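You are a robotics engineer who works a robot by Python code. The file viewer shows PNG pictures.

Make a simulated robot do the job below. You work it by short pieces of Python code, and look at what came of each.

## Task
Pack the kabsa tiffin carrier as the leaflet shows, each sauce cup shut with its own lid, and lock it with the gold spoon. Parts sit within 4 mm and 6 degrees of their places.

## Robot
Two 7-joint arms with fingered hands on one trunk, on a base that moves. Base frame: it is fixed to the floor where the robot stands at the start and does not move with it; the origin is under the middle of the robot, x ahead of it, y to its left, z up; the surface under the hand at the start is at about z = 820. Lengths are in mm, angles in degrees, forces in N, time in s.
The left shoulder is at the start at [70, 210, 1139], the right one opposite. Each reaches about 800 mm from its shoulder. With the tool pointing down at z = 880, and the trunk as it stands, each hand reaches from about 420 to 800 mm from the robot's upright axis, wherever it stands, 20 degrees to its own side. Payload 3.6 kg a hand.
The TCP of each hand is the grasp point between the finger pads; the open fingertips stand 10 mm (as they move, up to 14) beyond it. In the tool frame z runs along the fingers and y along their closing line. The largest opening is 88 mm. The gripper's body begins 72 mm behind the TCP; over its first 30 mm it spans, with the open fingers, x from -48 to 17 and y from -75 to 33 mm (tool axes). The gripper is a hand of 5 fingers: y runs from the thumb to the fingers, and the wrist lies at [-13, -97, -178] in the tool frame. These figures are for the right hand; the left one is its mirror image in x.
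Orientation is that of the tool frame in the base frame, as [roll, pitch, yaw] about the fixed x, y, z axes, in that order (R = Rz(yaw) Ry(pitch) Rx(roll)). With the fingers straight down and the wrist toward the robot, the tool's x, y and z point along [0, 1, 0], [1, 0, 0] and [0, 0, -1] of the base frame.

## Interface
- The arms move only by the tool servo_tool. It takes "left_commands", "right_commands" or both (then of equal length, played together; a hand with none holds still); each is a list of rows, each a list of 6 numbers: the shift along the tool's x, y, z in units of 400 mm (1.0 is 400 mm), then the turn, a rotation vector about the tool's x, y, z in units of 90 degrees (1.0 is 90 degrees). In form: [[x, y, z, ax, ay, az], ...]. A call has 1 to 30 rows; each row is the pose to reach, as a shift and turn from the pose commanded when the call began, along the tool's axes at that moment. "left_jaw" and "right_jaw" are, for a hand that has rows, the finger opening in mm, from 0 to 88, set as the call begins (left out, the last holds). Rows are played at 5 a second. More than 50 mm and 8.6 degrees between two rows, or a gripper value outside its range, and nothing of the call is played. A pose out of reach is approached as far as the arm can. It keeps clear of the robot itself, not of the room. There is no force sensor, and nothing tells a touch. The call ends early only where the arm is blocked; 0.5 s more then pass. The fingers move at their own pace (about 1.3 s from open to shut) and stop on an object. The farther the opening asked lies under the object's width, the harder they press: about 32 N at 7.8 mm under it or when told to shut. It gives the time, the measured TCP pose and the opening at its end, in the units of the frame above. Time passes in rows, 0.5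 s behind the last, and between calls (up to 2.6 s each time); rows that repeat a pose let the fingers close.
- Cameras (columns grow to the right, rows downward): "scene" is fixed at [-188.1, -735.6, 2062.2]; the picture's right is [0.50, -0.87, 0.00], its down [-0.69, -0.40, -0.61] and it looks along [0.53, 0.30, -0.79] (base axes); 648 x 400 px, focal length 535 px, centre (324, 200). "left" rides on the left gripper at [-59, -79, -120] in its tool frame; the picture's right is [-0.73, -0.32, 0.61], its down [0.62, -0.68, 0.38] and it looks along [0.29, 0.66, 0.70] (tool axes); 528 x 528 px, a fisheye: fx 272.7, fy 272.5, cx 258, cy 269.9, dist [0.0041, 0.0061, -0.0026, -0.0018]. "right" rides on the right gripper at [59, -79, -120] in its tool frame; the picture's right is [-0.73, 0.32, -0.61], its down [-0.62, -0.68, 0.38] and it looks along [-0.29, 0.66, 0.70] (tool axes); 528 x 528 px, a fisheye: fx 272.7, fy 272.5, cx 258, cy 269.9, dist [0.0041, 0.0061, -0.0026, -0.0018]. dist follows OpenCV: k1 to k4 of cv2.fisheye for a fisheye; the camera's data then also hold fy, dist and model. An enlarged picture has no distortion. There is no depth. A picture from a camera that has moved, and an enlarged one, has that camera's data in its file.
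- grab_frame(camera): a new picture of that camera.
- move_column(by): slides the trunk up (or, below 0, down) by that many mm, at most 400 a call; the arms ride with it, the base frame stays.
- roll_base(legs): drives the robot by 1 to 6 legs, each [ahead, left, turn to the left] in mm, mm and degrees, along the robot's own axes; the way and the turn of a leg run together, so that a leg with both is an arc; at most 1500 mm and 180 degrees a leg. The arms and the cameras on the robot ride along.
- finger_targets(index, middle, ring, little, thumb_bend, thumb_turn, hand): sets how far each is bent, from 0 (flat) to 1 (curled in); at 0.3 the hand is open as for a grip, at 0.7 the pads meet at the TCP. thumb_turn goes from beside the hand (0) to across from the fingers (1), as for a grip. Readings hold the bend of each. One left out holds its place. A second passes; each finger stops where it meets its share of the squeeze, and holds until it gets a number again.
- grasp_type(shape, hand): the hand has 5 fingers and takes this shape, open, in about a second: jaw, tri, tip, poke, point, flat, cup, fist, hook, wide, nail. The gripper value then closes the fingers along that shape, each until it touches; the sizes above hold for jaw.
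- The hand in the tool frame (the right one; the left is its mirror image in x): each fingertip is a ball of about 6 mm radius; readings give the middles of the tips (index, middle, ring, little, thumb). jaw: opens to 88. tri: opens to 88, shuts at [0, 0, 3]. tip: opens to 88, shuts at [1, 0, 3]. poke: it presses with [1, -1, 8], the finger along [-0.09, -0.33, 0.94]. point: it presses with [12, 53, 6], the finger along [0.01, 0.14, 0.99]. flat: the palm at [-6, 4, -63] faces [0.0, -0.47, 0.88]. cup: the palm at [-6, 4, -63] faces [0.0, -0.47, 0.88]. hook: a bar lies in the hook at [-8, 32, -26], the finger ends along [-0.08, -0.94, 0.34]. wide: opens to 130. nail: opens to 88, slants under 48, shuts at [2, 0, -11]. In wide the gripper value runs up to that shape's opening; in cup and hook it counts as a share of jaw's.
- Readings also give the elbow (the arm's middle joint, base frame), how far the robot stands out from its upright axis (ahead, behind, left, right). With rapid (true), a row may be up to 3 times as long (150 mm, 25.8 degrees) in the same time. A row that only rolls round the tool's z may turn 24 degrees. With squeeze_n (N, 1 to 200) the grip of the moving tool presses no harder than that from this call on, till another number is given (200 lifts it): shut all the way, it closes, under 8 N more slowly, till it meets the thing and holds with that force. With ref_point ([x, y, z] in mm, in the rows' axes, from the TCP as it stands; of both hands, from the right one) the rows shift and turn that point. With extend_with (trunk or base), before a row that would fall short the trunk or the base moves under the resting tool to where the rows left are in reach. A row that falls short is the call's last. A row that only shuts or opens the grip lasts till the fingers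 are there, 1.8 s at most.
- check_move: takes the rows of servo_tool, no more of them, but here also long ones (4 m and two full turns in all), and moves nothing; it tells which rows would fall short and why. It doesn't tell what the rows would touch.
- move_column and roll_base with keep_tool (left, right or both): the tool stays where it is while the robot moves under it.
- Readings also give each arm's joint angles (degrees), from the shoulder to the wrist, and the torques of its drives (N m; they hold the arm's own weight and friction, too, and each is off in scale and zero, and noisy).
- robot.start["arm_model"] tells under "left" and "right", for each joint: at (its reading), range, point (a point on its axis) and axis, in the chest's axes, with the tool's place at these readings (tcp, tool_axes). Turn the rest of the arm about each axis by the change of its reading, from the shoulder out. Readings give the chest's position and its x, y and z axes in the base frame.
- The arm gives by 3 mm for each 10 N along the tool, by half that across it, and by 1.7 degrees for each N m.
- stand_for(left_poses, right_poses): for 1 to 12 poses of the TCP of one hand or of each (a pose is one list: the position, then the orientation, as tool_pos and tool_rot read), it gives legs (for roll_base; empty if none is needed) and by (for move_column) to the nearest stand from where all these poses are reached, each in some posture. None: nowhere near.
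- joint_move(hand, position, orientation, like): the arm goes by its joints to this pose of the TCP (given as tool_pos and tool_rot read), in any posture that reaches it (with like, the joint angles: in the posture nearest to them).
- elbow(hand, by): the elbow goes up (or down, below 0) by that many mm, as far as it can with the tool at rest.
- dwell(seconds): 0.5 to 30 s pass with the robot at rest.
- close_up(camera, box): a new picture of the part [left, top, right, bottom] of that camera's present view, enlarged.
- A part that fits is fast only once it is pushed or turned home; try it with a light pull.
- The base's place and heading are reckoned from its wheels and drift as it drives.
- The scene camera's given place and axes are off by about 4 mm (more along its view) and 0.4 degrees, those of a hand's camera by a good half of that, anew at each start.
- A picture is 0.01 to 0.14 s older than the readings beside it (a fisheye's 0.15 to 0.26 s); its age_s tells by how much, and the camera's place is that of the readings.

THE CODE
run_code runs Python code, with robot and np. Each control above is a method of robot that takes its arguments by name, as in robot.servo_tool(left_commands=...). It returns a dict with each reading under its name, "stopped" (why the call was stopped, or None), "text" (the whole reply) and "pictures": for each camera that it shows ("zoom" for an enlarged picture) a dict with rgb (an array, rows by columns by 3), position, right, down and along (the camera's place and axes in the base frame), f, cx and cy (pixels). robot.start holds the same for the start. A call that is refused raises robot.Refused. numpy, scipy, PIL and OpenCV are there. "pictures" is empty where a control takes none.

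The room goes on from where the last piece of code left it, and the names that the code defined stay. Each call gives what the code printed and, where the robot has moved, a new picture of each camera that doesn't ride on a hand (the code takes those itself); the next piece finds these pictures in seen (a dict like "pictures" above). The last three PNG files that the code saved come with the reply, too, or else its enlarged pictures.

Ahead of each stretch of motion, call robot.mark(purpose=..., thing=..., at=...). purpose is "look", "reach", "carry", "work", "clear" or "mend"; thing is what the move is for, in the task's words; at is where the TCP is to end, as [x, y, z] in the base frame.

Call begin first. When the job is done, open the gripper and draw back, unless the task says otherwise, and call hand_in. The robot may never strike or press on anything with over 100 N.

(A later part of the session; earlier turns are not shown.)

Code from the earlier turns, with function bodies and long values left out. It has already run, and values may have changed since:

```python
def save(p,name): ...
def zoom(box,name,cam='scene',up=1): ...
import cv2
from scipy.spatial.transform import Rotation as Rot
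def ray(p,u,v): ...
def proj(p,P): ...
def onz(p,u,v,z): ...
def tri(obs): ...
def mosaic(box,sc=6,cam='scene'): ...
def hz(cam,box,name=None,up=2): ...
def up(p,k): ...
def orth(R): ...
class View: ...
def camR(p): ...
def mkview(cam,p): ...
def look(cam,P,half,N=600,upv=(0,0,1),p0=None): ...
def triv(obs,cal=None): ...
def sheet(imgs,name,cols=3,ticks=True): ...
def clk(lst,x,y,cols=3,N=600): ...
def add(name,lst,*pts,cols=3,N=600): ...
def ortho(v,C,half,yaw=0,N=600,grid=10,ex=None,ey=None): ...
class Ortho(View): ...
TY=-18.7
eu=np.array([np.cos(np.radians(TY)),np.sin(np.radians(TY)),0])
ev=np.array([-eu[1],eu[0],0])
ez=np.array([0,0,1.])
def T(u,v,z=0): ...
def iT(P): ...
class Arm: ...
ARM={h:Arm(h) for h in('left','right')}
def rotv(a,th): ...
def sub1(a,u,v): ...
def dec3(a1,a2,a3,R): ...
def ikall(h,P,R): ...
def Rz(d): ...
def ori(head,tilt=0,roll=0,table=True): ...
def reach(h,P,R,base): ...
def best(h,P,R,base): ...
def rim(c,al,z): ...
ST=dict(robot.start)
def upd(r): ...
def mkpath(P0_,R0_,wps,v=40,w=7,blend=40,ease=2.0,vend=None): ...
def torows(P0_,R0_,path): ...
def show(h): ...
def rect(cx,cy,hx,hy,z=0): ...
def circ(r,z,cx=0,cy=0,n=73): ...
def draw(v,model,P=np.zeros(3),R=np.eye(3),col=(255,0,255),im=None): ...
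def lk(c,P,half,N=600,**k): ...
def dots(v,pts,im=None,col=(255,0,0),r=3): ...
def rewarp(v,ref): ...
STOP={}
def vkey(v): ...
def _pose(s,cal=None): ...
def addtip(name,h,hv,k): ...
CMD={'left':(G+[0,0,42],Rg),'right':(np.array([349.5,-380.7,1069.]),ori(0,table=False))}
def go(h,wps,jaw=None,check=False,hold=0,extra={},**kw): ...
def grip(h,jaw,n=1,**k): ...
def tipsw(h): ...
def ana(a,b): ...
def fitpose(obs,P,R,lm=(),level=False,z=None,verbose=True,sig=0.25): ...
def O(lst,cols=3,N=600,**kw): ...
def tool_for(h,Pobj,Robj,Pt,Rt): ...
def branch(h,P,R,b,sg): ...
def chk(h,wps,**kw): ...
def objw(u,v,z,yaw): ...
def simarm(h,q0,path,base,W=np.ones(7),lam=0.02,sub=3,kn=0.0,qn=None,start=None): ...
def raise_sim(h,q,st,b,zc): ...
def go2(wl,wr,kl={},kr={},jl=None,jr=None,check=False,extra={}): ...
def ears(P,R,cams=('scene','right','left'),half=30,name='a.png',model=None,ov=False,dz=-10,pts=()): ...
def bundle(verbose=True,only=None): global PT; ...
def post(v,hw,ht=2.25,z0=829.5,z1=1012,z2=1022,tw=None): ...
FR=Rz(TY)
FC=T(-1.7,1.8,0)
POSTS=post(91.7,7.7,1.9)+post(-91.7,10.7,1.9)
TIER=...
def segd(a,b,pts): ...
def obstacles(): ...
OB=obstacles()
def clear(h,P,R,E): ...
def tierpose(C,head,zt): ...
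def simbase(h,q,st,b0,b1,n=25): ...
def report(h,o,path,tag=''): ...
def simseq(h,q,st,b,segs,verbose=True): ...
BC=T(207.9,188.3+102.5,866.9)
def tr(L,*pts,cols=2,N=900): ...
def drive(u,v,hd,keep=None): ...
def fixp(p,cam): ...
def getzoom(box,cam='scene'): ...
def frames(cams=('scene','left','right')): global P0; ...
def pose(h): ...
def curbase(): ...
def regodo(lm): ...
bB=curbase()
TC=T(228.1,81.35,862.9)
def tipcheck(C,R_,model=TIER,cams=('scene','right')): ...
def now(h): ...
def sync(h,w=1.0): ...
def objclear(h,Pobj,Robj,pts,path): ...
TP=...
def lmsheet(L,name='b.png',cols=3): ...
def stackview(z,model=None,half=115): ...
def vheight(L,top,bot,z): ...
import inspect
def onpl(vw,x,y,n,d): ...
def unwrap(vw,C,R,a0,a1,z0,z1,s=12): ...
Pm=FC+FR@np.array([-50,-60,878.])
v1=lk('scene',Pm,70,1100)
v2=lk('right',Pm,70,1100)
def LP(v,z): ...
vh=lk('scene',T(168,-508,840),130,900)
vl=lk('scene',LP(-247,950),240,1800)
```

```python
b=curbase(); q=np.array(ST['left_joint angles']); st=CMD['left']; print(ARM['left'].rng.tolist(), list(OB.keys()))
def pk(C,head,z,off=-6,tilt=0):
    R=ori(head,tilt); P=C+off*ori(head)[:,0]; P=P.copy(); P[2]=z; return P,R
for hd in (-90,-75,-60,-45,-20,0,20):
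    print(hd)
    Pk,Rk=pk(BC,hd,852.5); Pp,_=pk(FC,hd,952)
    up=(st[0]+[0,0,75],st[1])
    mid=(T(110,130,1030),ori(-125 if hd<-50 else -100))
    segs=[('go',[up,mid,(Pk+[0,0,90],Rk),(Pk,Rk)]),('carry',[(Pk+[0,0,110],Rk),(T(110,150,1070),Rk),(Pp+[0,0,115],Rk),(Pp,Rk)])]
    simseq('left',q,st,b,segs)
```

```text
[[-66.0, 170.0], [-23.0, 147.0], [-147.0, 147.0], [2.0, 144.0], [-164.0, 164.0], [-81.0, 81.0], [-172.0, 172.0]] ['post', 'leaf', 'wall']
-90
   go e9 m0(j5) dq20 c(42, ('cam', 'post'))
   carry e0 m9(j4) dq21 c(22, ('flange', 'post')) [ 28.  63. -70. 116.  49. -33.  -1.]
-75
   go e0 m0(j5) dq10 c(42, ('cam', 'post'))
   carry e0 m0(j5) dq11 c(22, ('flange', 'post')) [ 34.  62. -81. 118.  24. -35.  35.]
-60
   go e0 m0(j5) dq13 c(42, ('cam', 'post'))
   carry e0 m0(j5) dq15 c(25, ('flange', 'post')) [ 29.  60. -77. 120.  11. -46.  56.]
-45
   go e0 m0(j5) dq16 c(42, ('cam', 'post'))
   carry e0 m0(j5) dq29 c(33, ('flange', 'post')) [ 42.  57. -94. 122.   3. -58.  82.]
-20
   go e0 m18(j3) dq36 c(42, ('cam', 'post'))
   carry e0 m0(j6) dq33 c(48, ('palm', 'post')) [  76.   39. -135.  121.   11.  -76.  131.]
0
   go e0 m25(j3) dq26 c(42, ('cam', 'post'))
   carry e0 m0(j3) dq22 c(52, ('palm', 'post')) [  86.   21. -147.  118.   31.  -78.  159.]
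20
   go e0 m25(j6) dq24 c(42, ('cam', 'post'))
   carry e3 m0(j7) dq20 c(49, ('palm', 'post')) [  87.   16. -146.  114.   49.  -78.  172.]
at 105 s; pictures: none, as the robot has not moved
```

```python
def chkrows(h,wps):
    P,R=CMD[h]; rows=torows(P,R,wps)
    return robot.check_move(**{h+'_commands':rows})['text'].split('\n'+h+' fingertips')[0]
def dens(st,wps,n):
    out=[]; 
    for w,k in zip(wps,n):
        for i in range(1,k+1):
            f=i/k; out.append((st[0]+f*(w[0]-st[0]),Rot.from_rotvec(f*Rot.from_matrix(w[1]@st[1].T).as_rotvec()).as_matrix()@st[1]))
        st=w
    return out
for hd in (-160,-140,-120,-105,-90,-75,-60,-45,-20,0):
    Pk,Rk=pk(BC,hd,852.5); Pp,_=pk(FC,hd,952)
    up=(st[0]+[0,0,75],st[1])
    mid=(T(110,130,1030),ori((-161+hd)/2))
    w=[up,mid,(Pk+[0,0,90],Rk),(Pk,Rk),(Pk+[0,0,110],Rk),(T(110,150,1070),Rk),(Pp+[0,0,115],Rk),(Pp,Rk)]
    print(hd,[round(best('left',*x,b)[0]) for x in w],chkrows('left',dens(st,w,[2,4,4,2,2,4,4,3]))[:400])
```

```text
-160 [27, 13, -1, -1, -1, 8, 25, 30] left hand would fall short: row 10, 11, 12, 13, 14, 15 (row 10: joint 3, 6 at its end (1 is at the shoulder); short by 45.0 mm and 0.0 degrees; another posture of the arm reaches the last pose; with extend_with the robot looks for a place from which the rows are in reach)
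-140 [27, 16, -1, -1, -1, 14, 31, 39] left hand would fall short: row 10, 11, 12, 13, 14 (row 10: joint 5, 6 at its end (1 is at the shoulder); short by 27.0 mm and 1.0 degrees; another posture of the arm reaches the last pose; with extend_with the robot looks for a place from which the rows are in reach)
-120 [27, 20, -1, -1, 5, 26, 24, 40] left hand would fall short: row 11, 12, 13 (row 11: joint 5, 6 at its end (1 is at the shoulder); short by 35.0 mm and 0.0 degrees; another posture of the arm reaches the last pose; with extend_with the robot looks for a place from which the rows are in reach)
-105 [27, 23, 15, -1, 17, 34, 19, 35] left hand would fall short: row 12, 13 (row 12: joint 5 at its end (1 is at the shoulder); short by 44.0 mm and 0.0 degrees; another posture of the arm reaches the last pose; with extend_with the robot looks for a place from which the rows are in reach)
-90 [27, 27, 28, -1, 29, 35, 14, 30] left hand would fall short: row 12 (row 12: the arm is stretched; short by 16.0 mm and 0.0 degrees; another posture of the arm reaches the last pose; with extend_with the robot looks for a place from which the rows are in reach)
-75 [27, 32, 41, 25, 42, 29, 10, 27] every row is in reach
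-60 [27, 35, 55, 43, 55, 24, 7, 24] every row is in reach
-45 [27, 41, 63, 53, 55, 19, 5, 23] every row is in reach
-20 [27, 39, 56, 65, 53, 13, 4, 15] every row is in reach
0 [27, 35, 50, 57, 48, 12, 1, 10] every row is in reach
at 105 s; pictures: scene
```

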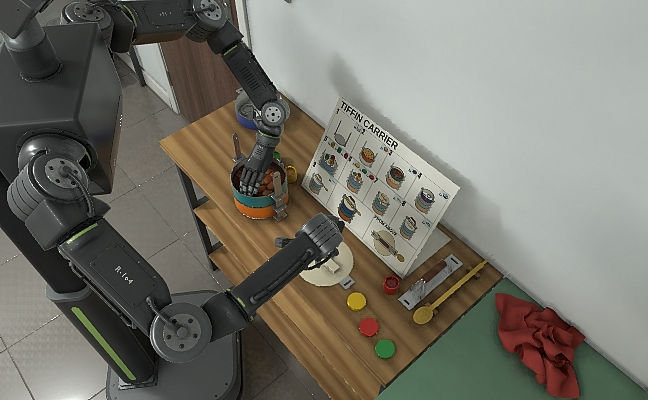

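```python
for hd in (-75,-65,-55):
  for mid in ((T(120,130,1040),ori(-90)),(T(90,110,1040),ori(-85)),(T(110,130,1040),ori(hd))):
    Pk,Rk=pk(BC,hd,852.5); Pp,_=pk(FC,hd,952)
    up=(st[0]+[0,0,85],st[1])
    print(hd,iT(mid[0]))
    segs=[('go',[up,mid,(Pk+[0,0,90],Rk)]),('down',[(Pk,Rk)]),('carry',[(Pk+[0,0,110],Rk),(T(100,150,1065),Rk),(Pp+[0,0,115],Rk)]),('dn',[(Pp,Rk)])]
    qq,s_=q,st
    for sg in segs: qq,s_=simseq('left',qq,s_,b,[sg])
```

```text
-75 [ 120.  130. 1040.]
   go e0 m0(j5) dq10 c(42, ('cam', 'post')) [  47.   77.  -96.   62.  164.  -40. -107.]
   down e0 m0(j5) dq9 c(86, ('palm', 'wall')) [  31.   56.  -79.   29.  164.  -51. -116.]
   carry e0 m0(j5) dq11 c(86, ('palm', 'wall')) [ 45.  71. -76. 135.  41. -46.  32.]
   dn e0 m10(j4) dq4 c(22, ('flange', 'post')) [ 34.  62. -80. 118.  25. -35.  35.]
-75 [  90.  110. 1040.]
   go e0 m0(j5) dq11 c(42, ('cam', 'post')) [  47.   77.  -96.   62.  164.  -40. -107.]
   down e0 m0(j5) dq9 c(86, ('palm', 'wall')) [  31.   56.  -79.   29.  164.  -51. -116.]
   carry e0 m0(j5) dq11 c(86, ('palm', 'wall')) [ 45.  71. -76. 135.  41. -46.  32.]
   dn e0 m10(j4) dq4 c(22, ('flange', 'post')) [ 34.  62. -80. 118.  25. -35.  35.]
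-75 [ 110.  130. 1040.]
   go e0 m0(j5) dq12 c(42, ('cam', 'post')) [  47.   77.  -96.   62.  164.  -40. -107.]
   down e0 m0(j5) dq9 c(86, ('palm', 'wall')) [  31.   56.  -79.   29.  164.  -51. -116.]
   carry e0 m0(j5) dq11 c(86, ('palm', 'wall')) [ 45.  71. -76. 135.  41. -46.  32.]
   dn e0 m10(j4) dq4 c(22, ('flange', 'post')) [ 34.  62. -80. 118.  25. -35.  35.]
-65 [ 120.  130. 1040.]
   go e0 m0(j5) dq12 c(42, ('cam', 'post')) [ 42.  79. -91.  68. 164. -30. -99.]
   down e0 m0(j5) dq7 c(85, ('palm', 'wall')) [  26.   61.  -74.   41.  164.  -39. -109.]
   carry e0 m0(j5) dq14 c(85, ('palm', 'wall')) [ 40.  69. -72. 137.  32. -54.  46.]
   dn e0 m8(j4) dq4 c(24, ('flange', 'post')) [ 29.  61. -77. 120.  15. -42.  49.]
-65 [  90.  110. 1040.]
   go e0 m0(j5) dq13 c(42, ('cam', 'post')) [ 42.  79. -90.  68. 164. -31. -99.]
   down e0 m0(j5) dq7 c(85, ('palm', 'wall')) [  26.   61.  -74.   41.  164.  -39. -109.]
   carry e0 m0(j5) dq14 c(85, ('palm', 'wall')) [ 40.  69. -72. 137.  32. -54.  46.]
   dn e0 m8(j4) dq4 c(24, ('flange', 'post')) [ 29.  61. -77. 120.  15. -42.  49.]
-65 [ 110.  130. 1040.]
   go e0 m0(j5) dq18 c(42, ('cam', 'post')) [ 42.  79. -91.  68. 164. -31. -99.]
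   down e0 m0(j5) dq7 c(85, ('palm', 'wall')) [  26.   61.  -74.   41.  164.  -39. -109.]
   carry e0 m0(j5) dq14 c(85, ('palm', 'wall')) [ 40.  69. -72. 137.  32. -54.  46.]
   dn e0 m8(j4) dq4 c(24, ('flange', 'post')) [ 29.  61. -77. 120.  15. -42.  49.]
-55 [ 120.  130. 1040.]
   go e0 m0(j5) dq14 c(42, ('cam', 'post')) [ 39.  81. -88.  74. 164. -21. -91.]
   down e0 m0(j5) dq6 c(84, ('palm', 'wall')) [  21.   63.  -69.   50.  164.  -28. -101.]
   carry e0 m0(j5) dq20 c(84, ('palm', 'wall')) [ 42.  67. -75. 139.  25. -62.  59.]
   dn e0 m6(j4) dq4 c(28, ('flange', 'post')) [ 31.  59. -80. 121.   7. -49.  64.]
-55 [  90.  110. 1040.]
   go e0 m0(j5) dq15 c(42, ('cam', 'post')) [ 39.  81. -88.  74. 164. -21. -91.]
   down e0 m0(j5) dq6 c(84, ('palm', 'wall')) [  21.   63.  -69.   50.  164.  -28. -101.]
   carry e0 m0(j5) dq20 c(84, ('palm', 'wall')) [ 42.  67. -75. 139.  25. -62.  59.]
   dn e0 m6(j4) dq4 c(28, ('flange', 'post')) [ 31.  59. -80. 121.   7. -49.  64.]
-55 [ 110.  130. 1040.]
   go e0 m0(j5) dq29 c(42, ('cam', 'post')) [ 39.  81. -88.  74. 164. -21. -91.]
   down e0 m0(j5) dq6 c(84, ('palm', 'wall')) [  21.   63.  -69.   50.  164.  -28. -101.]
   carry e0 m0(j5) dq20 c(84, ('palm', 'wall')) [ 42.  67. -75. 139.  25. -62.  59.]
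   dn e0 m6(j4) dq4 c(28, ('flange', 'post')) [ 31.  59. -80. 121.   7. -49.  64.]
at 105 s; pictures: none, as the robot has not moved
```

```python
HD=-65
Pk,Rk=pk(BC,HD,852.5)
st=CMD['left']
w=[(st[0]+[0,0,85],st[1]),(T(110,125,1030),ori(-100)),(Pk+[0,0,85],Rk),(Pk+[0,0,42],Rk)]
print(chk('left',w,v=32,w=7,blend=35))
robot.mark(purpose='reach',thing='blue tier',at=Pk.tolist())
r=go('left',w,v=32,w=7,blend=35)
frames()
L=[lk('scene',BC+[0,0,0],120,900),lk('left',BC+[0,0,0],120,900)]
sheet([draw(v,TIER,BC,FR) for v in L],'a.png',2)
print(ST['left_fingertips'])
```

```text
every row is in reach
left T [201.  289.6 897.3] rot [-179.7, -0.5, 6.6] gap 112.5 q [30.7, 70.8, -80.2, 56.9, 165.3, -32.6, -104.8] t 109.9 stopped None
  meas-cmd [-1.5  1.3  2.8] [0.48, -0.33, -0.0]
[[-4.7, 61.2, -4.5], [9.3, 63.0, -4.3], [23.2, 62.9, -8.7], [37.2, 58.6, -24.8], [-0.1, -63.2, -5.9]]
at 110 s; pictures: scene, a.png
```

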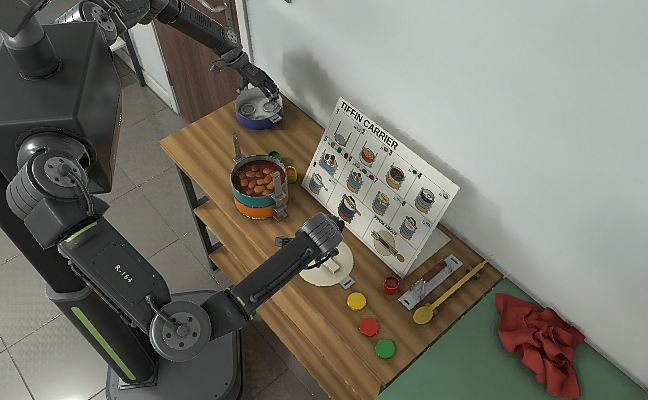

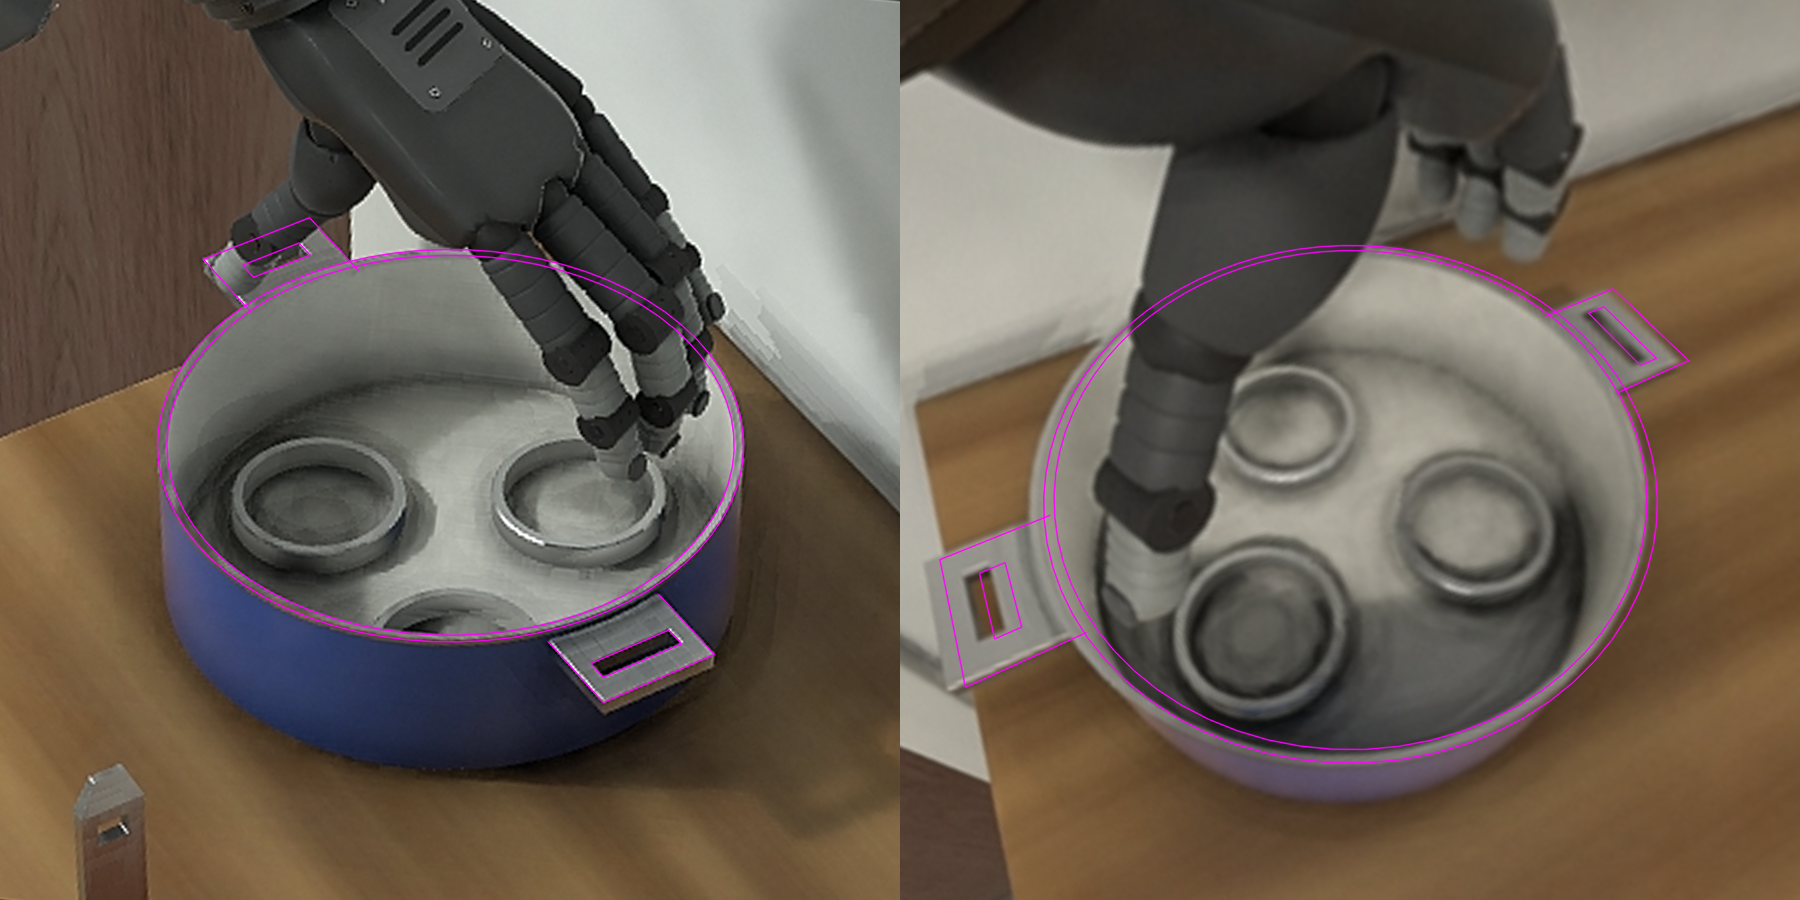

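```python
frames(); now('left')
L=ears(BC,FR,cams=('scene','left','right'),ov=True,dz=0)
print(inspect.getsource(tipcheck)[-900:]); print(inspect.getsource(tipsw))
```

```text
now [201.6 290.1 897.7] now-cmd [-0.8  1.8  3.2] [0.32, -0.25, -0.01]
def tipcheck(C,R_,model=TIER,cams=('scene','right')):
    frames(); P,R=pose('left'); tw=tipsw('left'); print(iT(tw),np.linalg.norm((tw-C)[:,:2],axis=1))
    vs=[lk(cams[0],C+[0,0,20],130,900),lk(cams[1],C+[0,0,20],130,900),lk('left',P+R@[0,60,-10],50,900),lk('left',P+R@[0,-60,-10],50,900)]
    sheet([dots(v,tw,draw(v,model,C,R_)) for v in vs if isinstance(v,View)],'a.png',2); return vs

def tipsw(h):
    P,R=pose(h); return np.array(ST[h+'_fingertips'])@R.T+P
at 110 s; pictures: a.png
```

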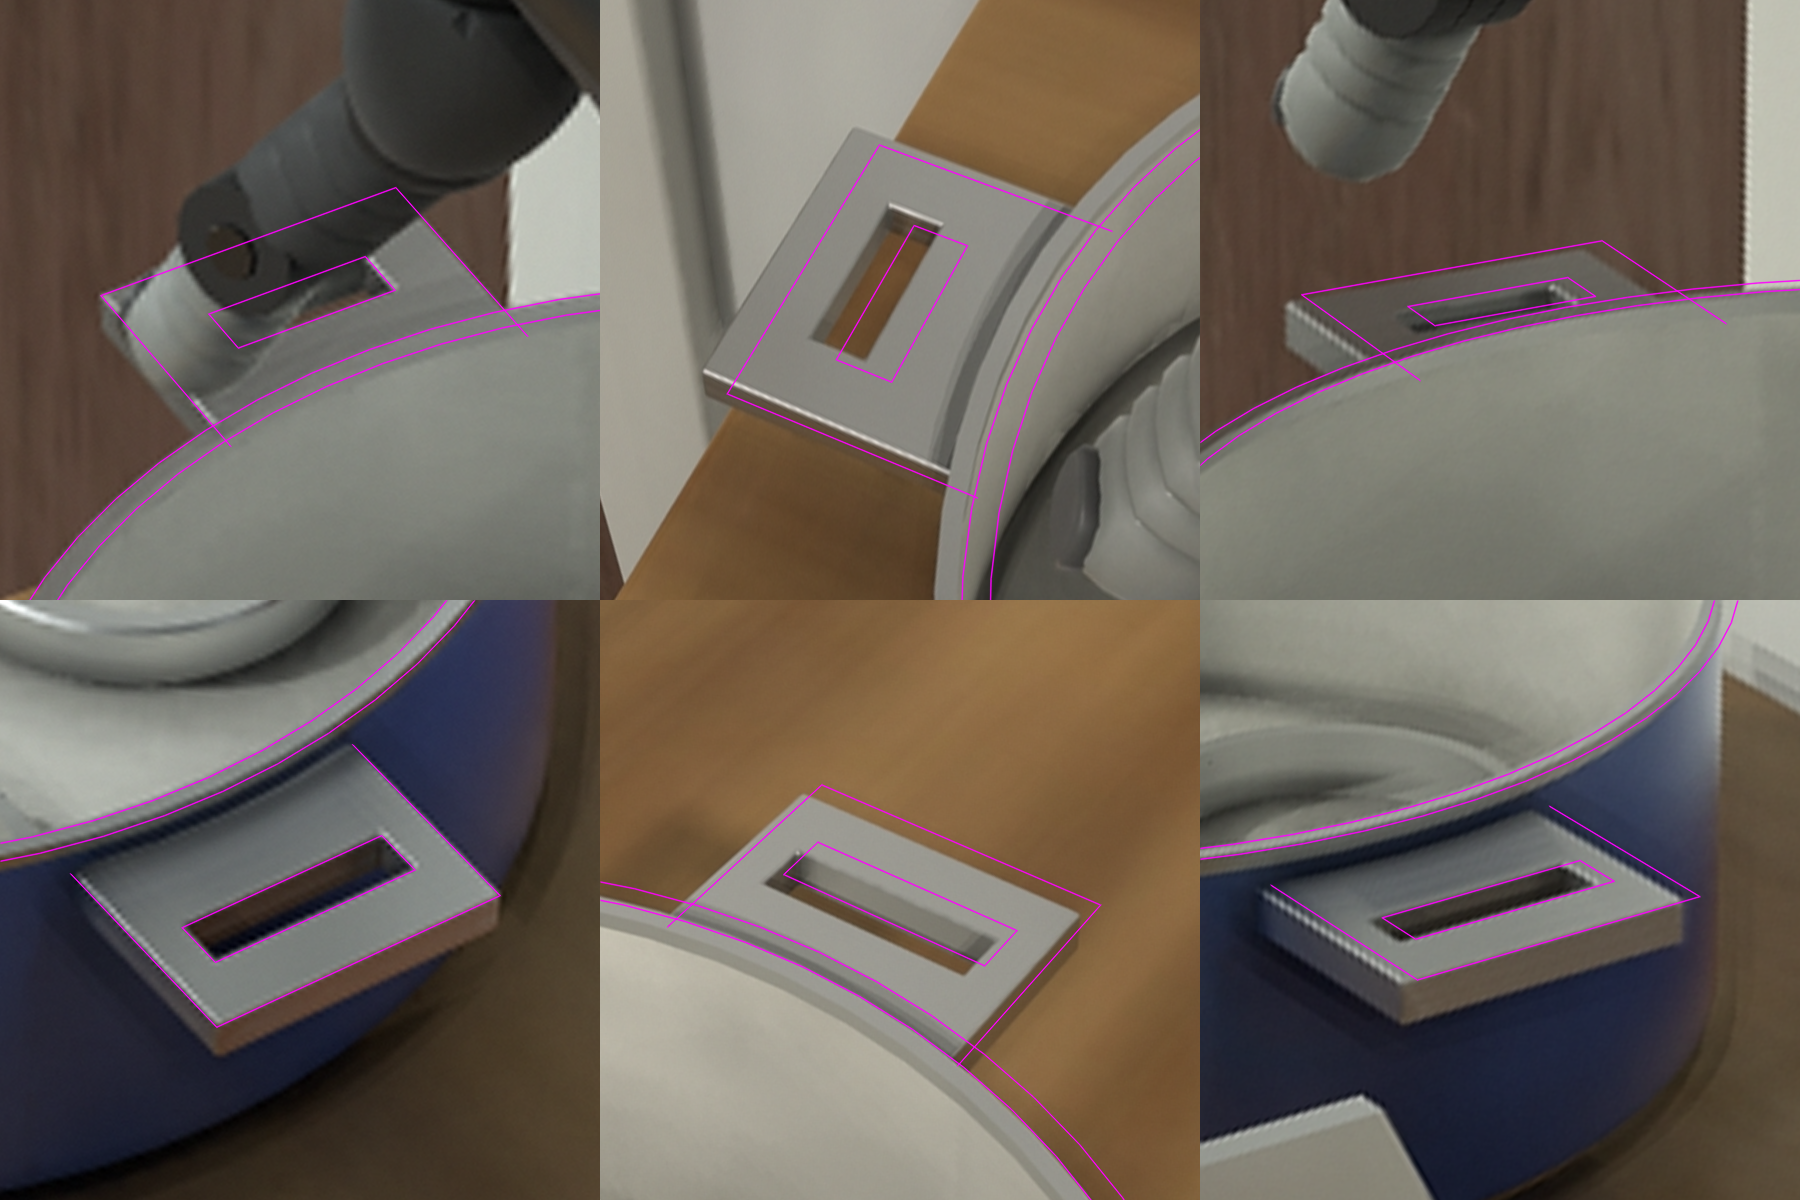

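```python
obsL=O(L,nf=[(853,128)],nn=[(705,371)],wf=[(805,794)],wn=[(1079,914)])
Pb_,Rb_=fitpose(obsL,BC,FR,level=True)
Pb2,Rb2=fitpose(obsL,BC,FR,level=True,z=866.9)
obsA=obsL+O(L,nn=[(102,296),(1287,304)],wn=[(217,1026),(1403,986)],wf=[(499,895),(1682,902)],nf=[(1586,250)])
Pb3,Rb3=fitpose(obsA,BC,FR,level=True)
print(iT(tipsw('left')))
```

```text
pose [208.4 293.8 867.7] roll,pitch,yaw [0.0, 0.0, -0.08] sd [0.88, 0.89, 0.86, 50.0, 50.0, 0.14] 
 res [0.3, -0.1, -0.3, 0.1, -0.3, -0.1, 0.2, 0.1] [('left', [-0.0, -0.01, -0.01, -0.0, -0.01, 0.01])]
pose [208.4 293.9 866.9] roll,pitch,yaw [0.0, 0.0, -0.09] sd [0.88, 0.89, 50.0, 50.0, 50.0, 0.14] 
 res [0.3, -0.1, -0.2, 0.1, -0.3, -0.0, 0.2, 0.1] [('left', [0.41, 0.25, 0.46, -0.02, 0.01, 0.01])]
pose [208.5 291.7 866. ] roll,pitch,yaw [0.0, 0.0, -0.01] sd [0.48, 0.4, 0.57, 50.0, 50.0, 0.06] 
 res [0.4, -0.0, -0.1, 0.2, -0.3, -0.0, 0.1, 0.1, 0.0, -0.1, 0.0, -0.1, -0.1, -0.1, -0.0, 0.0, -0.1, -0.0, 0.1, 0.1, -0.1, -0.1] [('left', [0.9, -0.89, 2.02, 0.06, 0.0, -0.05]), ('right', [0.33, 0.35, 0.12, -0.02, 0.04, 0.08])]
[[222.5 232.1 901.4]
 [236.  236.4 901.4]
 [248.5 242.3 905.9]
 [259.3 252.  922.1]
 [174.1 346.8 903.5]]
at 110 s; pictures: none, as the robot has not moved
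```

```python
sync('left',0.7)
Bh=T(208.4,293.6,867.2)
Pk,Rk=pk(Bh,HD,852.8)
robot.mark(purpose='reach',thing='blue tier',at=Pk.tolist())
r=go('left',[(Pk+[0,0,28],Rk),(Pk,Rk)],jaw=115,v=14,blend=8)
now('left'); print(ST['left_fingertips']); print(np.linalg.norm((tipsw('left')-Bh)[:,:2],axis=1))
```

```text
now [201.6 290.1 897.7] now-cmd [-0.8  1.8  3.2] [0.32, -0.25, -0.01]
left T [203.8 290.3 851.3] rot [179.5, 0.0, 6.6] gap 114.2 q [23.2, 59.1, -66.1, 39.4, 158.2, -40.3, -107.3] t 111.5 stopped None
  meas-cmd [ 0.8 -0.7 -1.5] [-0.45, -0.21, -0.01]
now [201.5 289.2 851.8] now-cmd [-1.5 -1.9 -1. ] [-0.33, -0.04, -0.08]
[[-4.6, 63.2, -5.8], [10.4, 63.1, -4.8], [22.6, 64.2, -8.3], [37.0, 60.3, -25.9], [0.8, -63.4, -7.2]]
[65.  64.2 67.3 68.7 62.6]
at 111 s; pictures: scene
```

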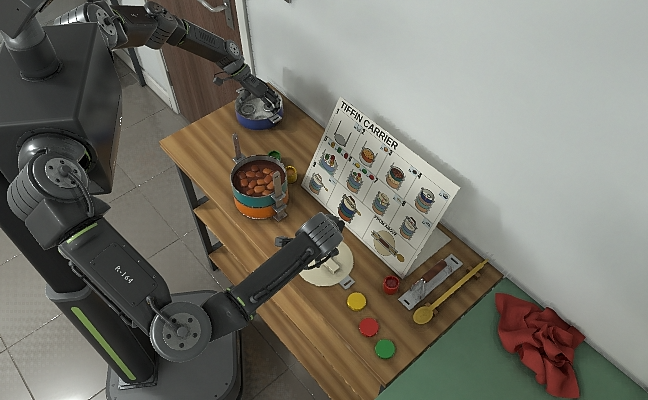

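```python
grip('left',130,n=2)
P,R=CMD['left']
robot.mark(purpose='carry',thing='blue tier',at=pk(FC,HD,956)[0].tolist())
r=go('left',[(P+[0,0,22],R)],v=8,ease=1.5)
print(ST['left_fingertips'])
frames(); now('left')
L=ears(BC+[0,0,18],FR,cams=('scene','left','right'),ov=False,dz=0)
```

```text
left T [202.8 289.3 850.5] rot [179.5, -0.1, 6.6] gap 129.1 q [23.2, 59.1, -66.1, 39.3, 158.3, -40.3, -107.4] t 112.9 stopped None
[[-5.5, 69.0, -12.2], [9.0, 68.8, -10.0], [22.1, 69.2, -11.5], [39.4, 65.7, -33.1], [0.5, -64.7, -8.2]]
left T [202.7 291.6 873.4] rot [179.7, -0.1, 6.4] gap 127.8 q [16.7, 63.4, -54.8, 48.4, 147.8, -38.5, -99.8] t 114.6 stopped None
  meas-cmd [-0.2  0.5 -1.4] [-0.23, -0.22, -0.21]
[[-4.2, 68.4, -11.4], [10.8, 69.6, -9.1], [22.2, 69.9, -13.1], [39.4, 65.7, -33.1], [8.4, -64.5, -9.8]]
now [201.1 290.2 873.8] now-cmd [-1.9 -0.9 -1. ] [-0.32, -0.08, -0.01]
at 115 s; pictures: scene, a.png
```

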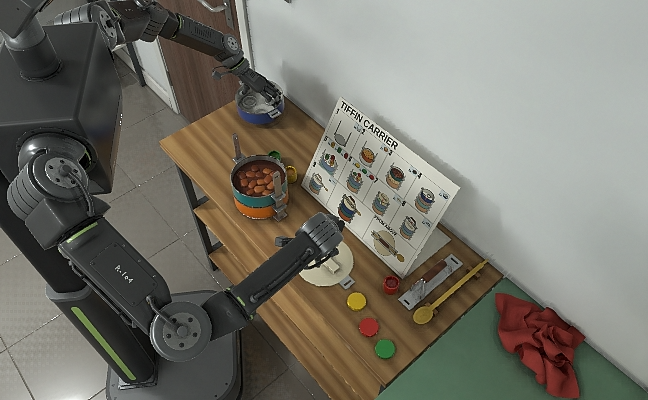

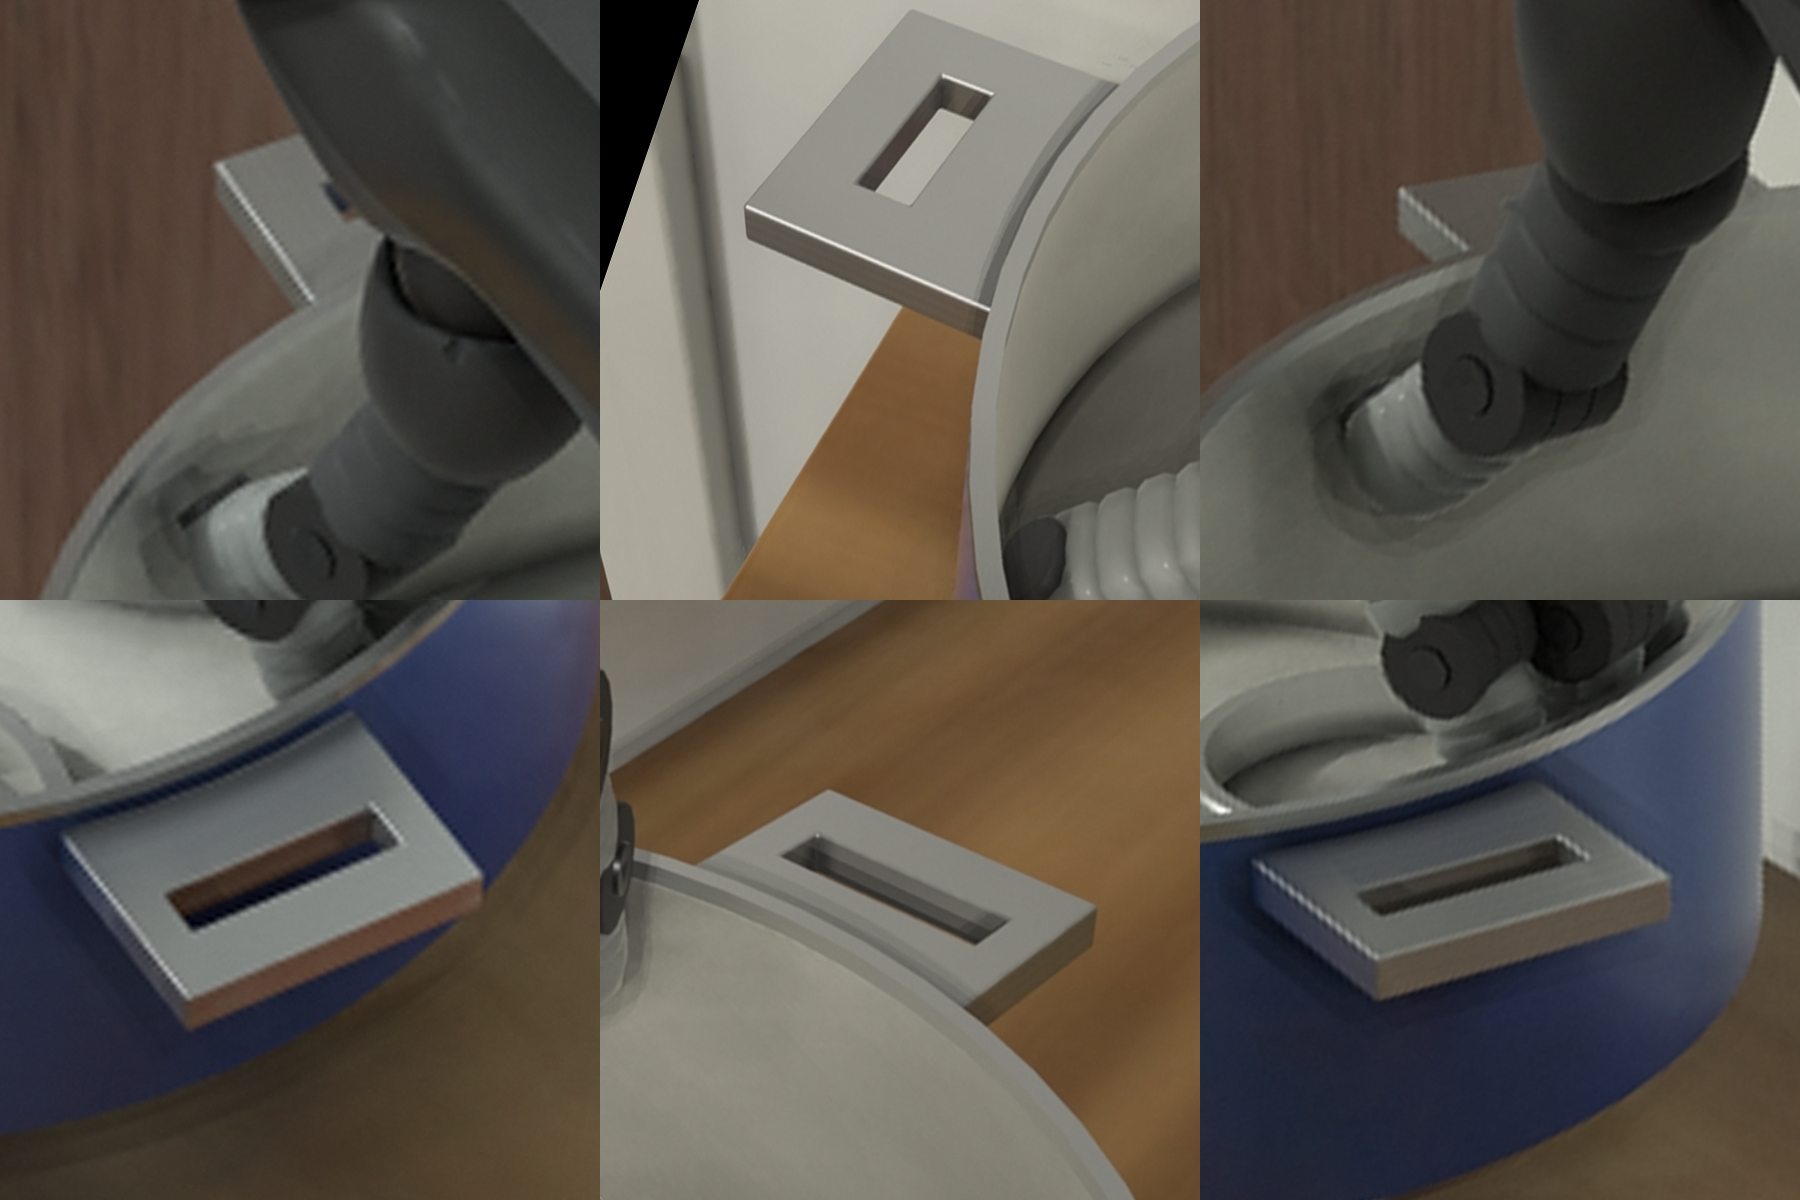

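```python
obsA=O(L,nf=[(911,10)],nn=[(746,205),(217,165),(1399,189)],wf=[(828,790),(481,877),(1670,878)],wn=[(1097,908),(188,1000),(1379,961)])
Pg,Rg_=fitpose(obsA,BC+[0,0,18],FR)
k=vkey(L[1]); print(STOP[k])
P,R=CMD['left']; print('in tool (cmd)',R.T@(Pg-P))
Pn_,Rn_=now('left'); print('in tool (cam)',Rn_.T@(Pg-Pn_-0*STOP[k][:3]))
```

```text
pose [214.2 292.2 891.1] roll,pitch,yaw [2.13, -2.11, -4.44] sd [0.49, 0.41, 0.56, 0.14, 0.36, 0.07] 
 res [0.3, -0.1, -0.0, 0.1, -0.4, 0.0, 0.2, -0.0, -0.1, 0.0, 0.2, -0.1, 0.1, 0.1, -0.0, 0.1, -0.0, -0.1, -0.3, -0.1] [('left', [-0.1, -0.77, 2.06, 0.05, 0.01, 0.04]), ('right', [0.06, -0.3, 0.03, -0.03, 0.05, 0.12])]
[-0.1 -0.8  2.1  0.   0.   0. ]
in tool (cmd) [ 10.7   3.7 -16.3]
now [201.1 290.2 873.8] now-cmd [-1.9 -0.9 -1. ] [-0.32, -0.08, -0.01]
in tool (cam) [ 12.7   3.8 -17.3]
at 115 s; pictures: none, as the robot has not moved
```

```python
def ow(h,Po,Ro,u,v,z,yaw=0): return tool_for(h,Po,Ro,T(u,v,z),Rz(TY+yaw))
print(TP.min(0),TP.max(0))
TPb=np.vstack([TP,TP[TP[:,2]<-30]-[0,0,5]])
w=[objw(205,275,985,-2),objw(95,95,1066,0),objw(12,6,1070,0),objw(-1.7,1.8,1044,0)]
kw=dict(v=30,w=6,blend=[50,50,14])
path=mkpath(*CMD['left'],w,**kw); print(len(path),objclear('left',Pg,Rg_,TPb,path)); print(chk('left',w,**kw))
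simseq('left',np.array(ST['left_joint angles']),CMD['left'],curbase(),[('c',w),('d',[objw(-1.7,1.8,972,0)])]);
```

```text
[ -77.8 -103.   -41. ] [ 78. 103.   4.]
18 {'post': (1, 14), 'leaf': (100, 12), 'wall': (42, 0)}
every row is in reach
   c e0 m10(j4) dq18 c(85, ('palm', 'wall'))
   d e0 m12(j4) dq4 c(25, ('flange', 'post')) [ 17.  59. -63. 121.  16. -43.  47.]
at 115 s; pictures: scene
```

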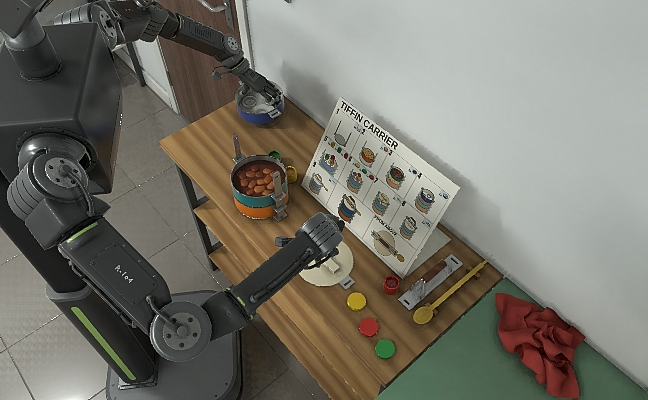

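```python
for w,bl in (([objw(205,275,985,-2),objw(120,60,1070,0),objw(30,2,1078,0),objw(-1.7,1.8,1044,0)],[50,60,25]),
          ([objw(205,275,990,-2),objw(110,110,1084,0),objw(2,4,1084,0),objw(-1.7,1.8,1044,0)],[50,50,25]),
          ([objw(205,275,985,-2),objw(115,20,1060,0),objw(20,1.8,1056,0),objw(-1.7,1.8,1044,0)],[50,70,15])):
    kw=dict(v=28,w=6,blend=bl)
    path=mkpath(*CMD['left'],w,**kw); fine=mkpath(*CMD['left'],w,**dict(kw,v=6)); print(len(path),objclear('left',Pg,Rg_,TPb,fine),len(fine)); print(chk('left',w,**kw))
    simseq('left',np.array(ST['left_joint angles']),CMD['left'],curbase(),[('c',w)]);
```

```text
20 {'post': (14, 82), 'leaf': (68, 57), 'wall': (42, 1)} 85
every row is in reach
   c e0 m12(j4) dq15 c(85, ('palm', 'wall')) [ 24.  66. -63. 132.  24. -51.  48.]
21 {'post': (12, 80), 'leaf': (107, 58), 'wall': (42, 1)} 87
every row is in reach
   c e0 m8(j4) dq15 c(85, ('palm', 'wall')) [ 21.  65. -58. 132.  24. -52.  46.]
20 {'post': (14, 84), 'leaf': (47, 60), 'wall': (42, 1)} 86
every row is in reach
   c e0 m12(j4) dq15 c(85, ('palm', 'wall')) [ 25.  66. -63. 132.  24. -51.  49.]
at 115 s; pictures: scene
```

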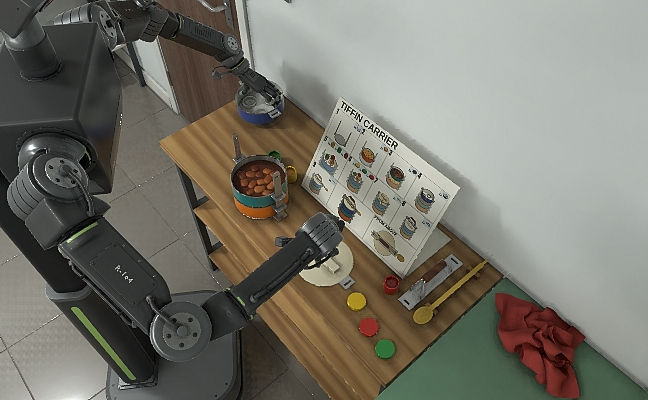

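```python
w=[objw(205,275,985,-2),objw(120,60,1070,0),objw(30,2,1078,0),objw(-1.7,1.8,1044,0)]
robot.mark(purpose='carry',thing='blue tier',at=objw(-1.7,1.8,972,0)[0].tolist())
r=go('left',w,v=25,w=6,blend=[50,60,25],ease=3,hold=1)
print(ST['left_fingertips'])
frames(); now('left')
L=ears(FC+[0,0,1044],FR,cams=('scene','left','right'),ov=False,dz=-10,half=32)
```

```text
left T [ -13.2   -3.1 1025.8] rot [178.9, 2.9, 11.4] gap 127.7 q [20.4, 64.6, -58.1, 132.6, 23.9, -51.9, 46.5] t 120.4 stopped None
  meas-cmd [ 0.2 -2.3 -2.4] [-0.26, -0.12, 0.43]
[[-5.6, 68.7, -11.7], [9.0, 71.3, -10.8], [23.8, 71.1, -15.0], [39.4, 65.7, -33.1], [9.5, -63.9, -9.2]]
now [ -12.1   -3.  1027.4] now-cmd [ 1.3 -2.2 -0.8] [-0.28, -0.03, 0.38]
at 120 s; pictures: scene, a.png
```

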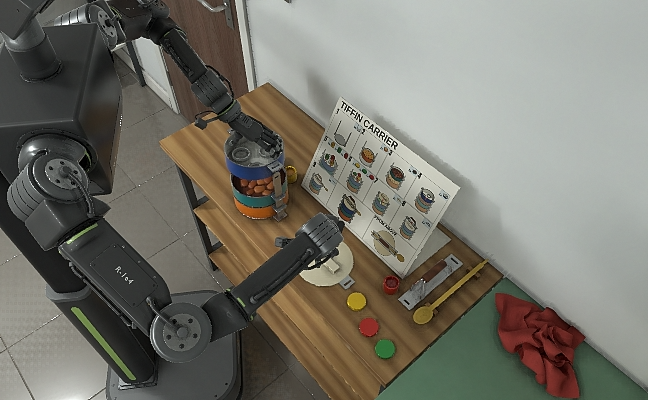

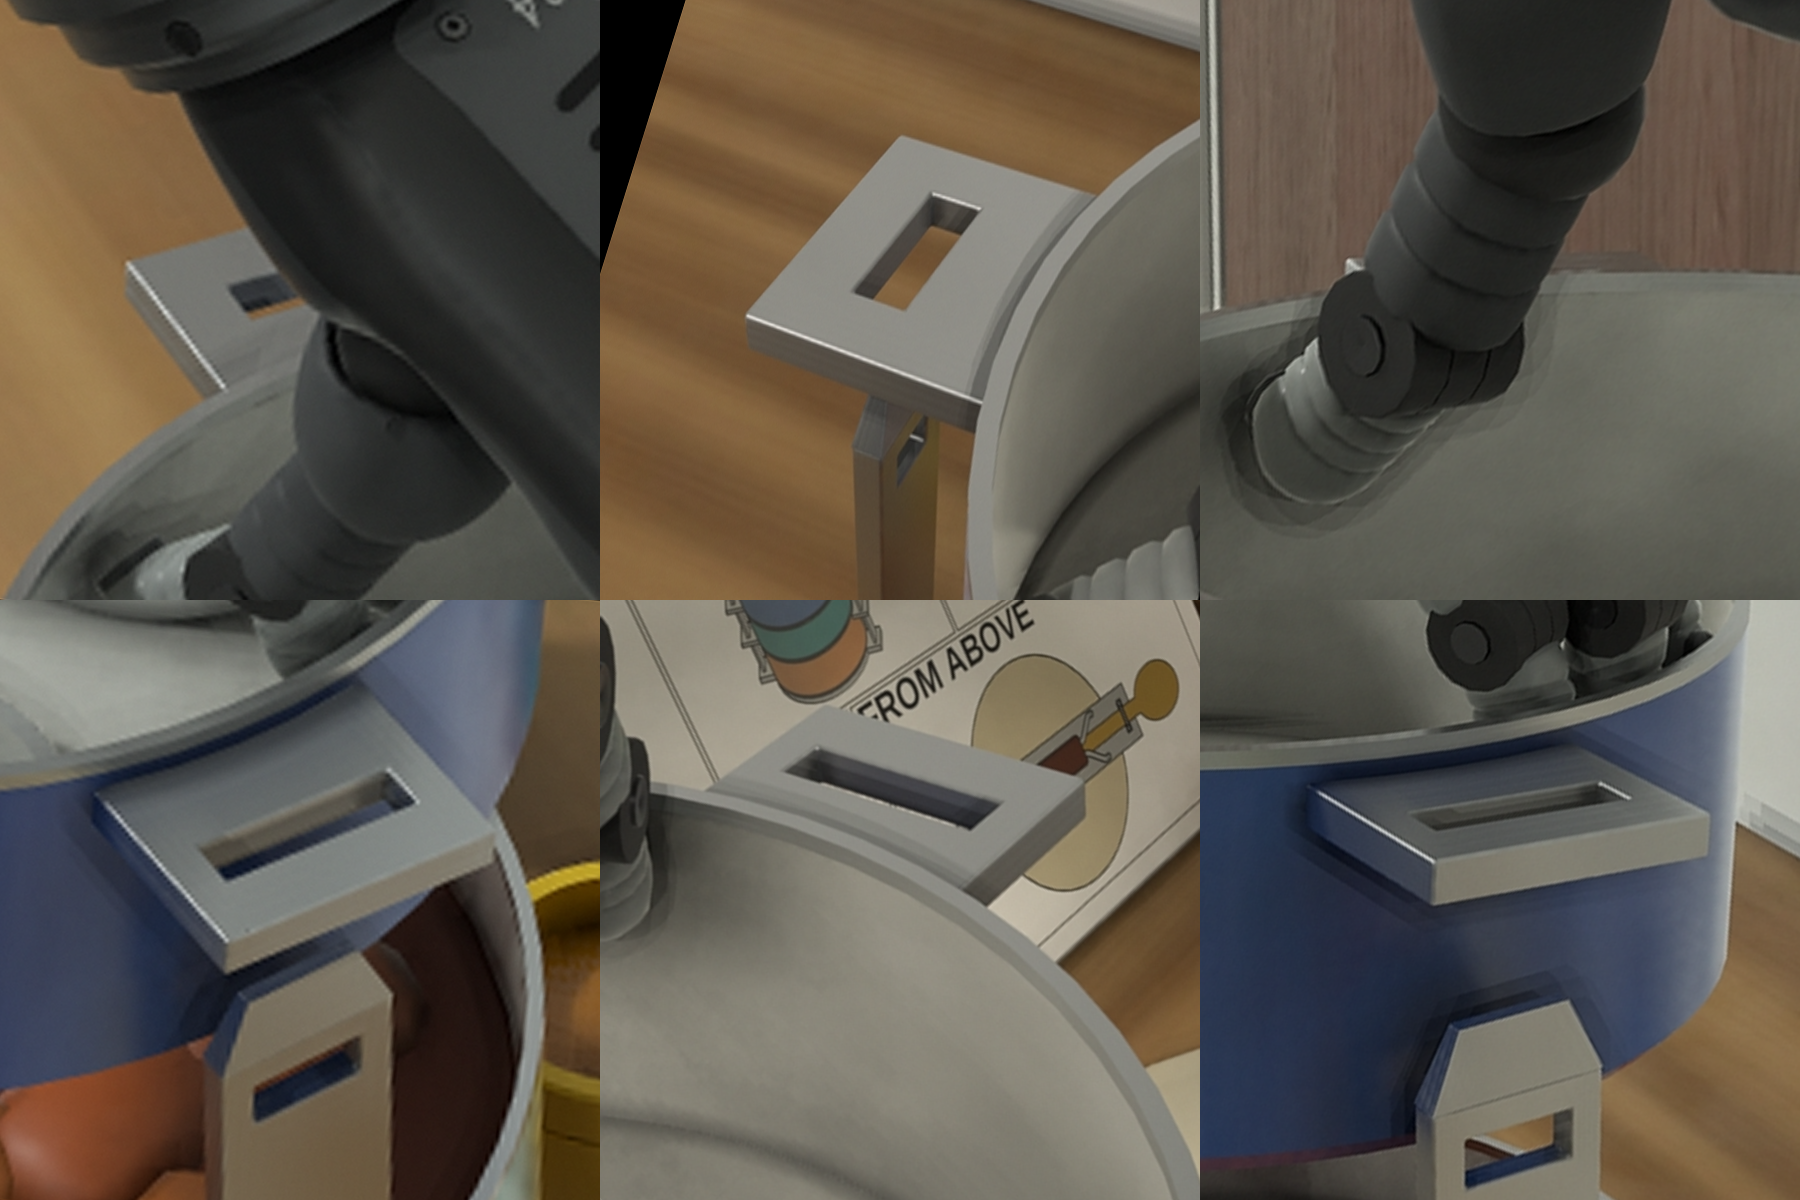

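```python
F=lambda u,v,z:FC+FR@np.array([u,v,z],float)
obsA=O(L,nf=[(902,136)],nn=[(747,316),(127,263)],wf=[(827,703),(494,832),(1708,813)],wn=[(1085,781),(227,943),(1435,863)])
lm=[(F(-10.7,-93.6,1012.5),clk(L,1425,1116)),(F(10.7,-93.6,1012.5),clk(L,1601,1070)),(F(-7.7,93.6,1012.5),clk(L,853,452)),(F(-7.7,89.8,1012.5),clk(L,881,459))]
for X,(v_,a_,b_) in lm+[(F(-10.7,-93.6,1012.5),clk(L,223,1073)),(F(10.7,-93.6,1012.5),clk(L,391,994))]: print(v_.cam,np.round(v_.proj(X).ravel()-[a_,b_],1))
Pg,Rg_=fitpose(obsA,FC+[0,0,1044],FR,lm=lm)
sheet([draw(v,POSTS,FC,FR,(0,255,255),draw(v,TIER,Pg,Rg_)) for v in L],'a.png',3)
```

```text
right [-1.4 -7. ]
right [-11.4 -10.4]
left [ 3.8 14.6]
left [ 5.2 20. ]
scene [1.5 8. ]
scene [0.1 4.9]
Traceback (most recent call last):
  File "code108", line 5, in <module>
    Pg,Rg_=fitpose(obsA,FC+[0,0,1044],FR,lm=lm)
           ~~~~~~~^^^^^^^^^^^^^^^^^^^^^^^^^^^^^
  File "code40", line 20, in fitpose
    print('pose',iT(p),'roll,pitch,yaw',np.round(Rot.from_matrix(Rz(-TY)@r).as_euler('xyz',degrees=True),2).tolist(),'sd',np.round(sd[:6],2).tolist(),'\n res',np.round(s.fun[:n]*sig,1).tolist(),[(k[0],np.round(STOP[k],2).tolist()) for k in keys])
                 ~~^^^
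  File "code12", line 26, in iT
    def iT(P): P=np.array(P,float); return np.stack([(P-F)@eu,(P-F)@ev,P[...,2]],-1)
                                                      ~^~
TypeError: unsupported operand type(s) for -: 'float' and 'function'
at 120 s; pictures: none, as the robot has not moved
```

```python
F=FC+1.7*eu-1.8*ev; print(F,iT(PT['nt_near']),iT(BC),iT(TC),curbase())
fr_=lambda u,v,z:FC+FR@np.array([u,v,z],float)
Pg,Rg_=fitpose(obsA,FC+[0,0,1044],FR,lm=lm)
sheet([draw(v,POSTS,FC,FR,(0,255,255),draw(v,TIER,Pg,Rg_)) for v in L],'a.png',3)
```

```text
[539.6 -95.6   0. ] [  -5.6   93.5 1022. ] [207.9 290.8 866.9] [228.1  81.3 862.9] (-413.35432976931014, 60.86147488902151, -33.60537794504347, 1395.7)
pose [  -0.9    0.4 1042.4] roll,pitch,yaw [-2.52, 3.9, -0.39] sd [0.3, 0.21, 0.35, 0.14, 0.34, 0.08] 
 res [-0.1, 0.1, -0.3, 0.2, 0.3, -0.3, -0.2, 0.0, 0.4, 0.0, 0.0, -0.1, 0.1, -0.1, 0.1, 0.5, -0.4, -0.2, 0.7, 0.3, -0.4, -0.1, 0.1, -0.3, 0.3, 0.3] [('left', [1.56, -0.33, 0.73, 0.04, 0.01, -0.11]), ('right', [-0.08, -0.73, -0.62, 0.08, 0.02, -0.03])]
at 120 s; pictures: a.png
```

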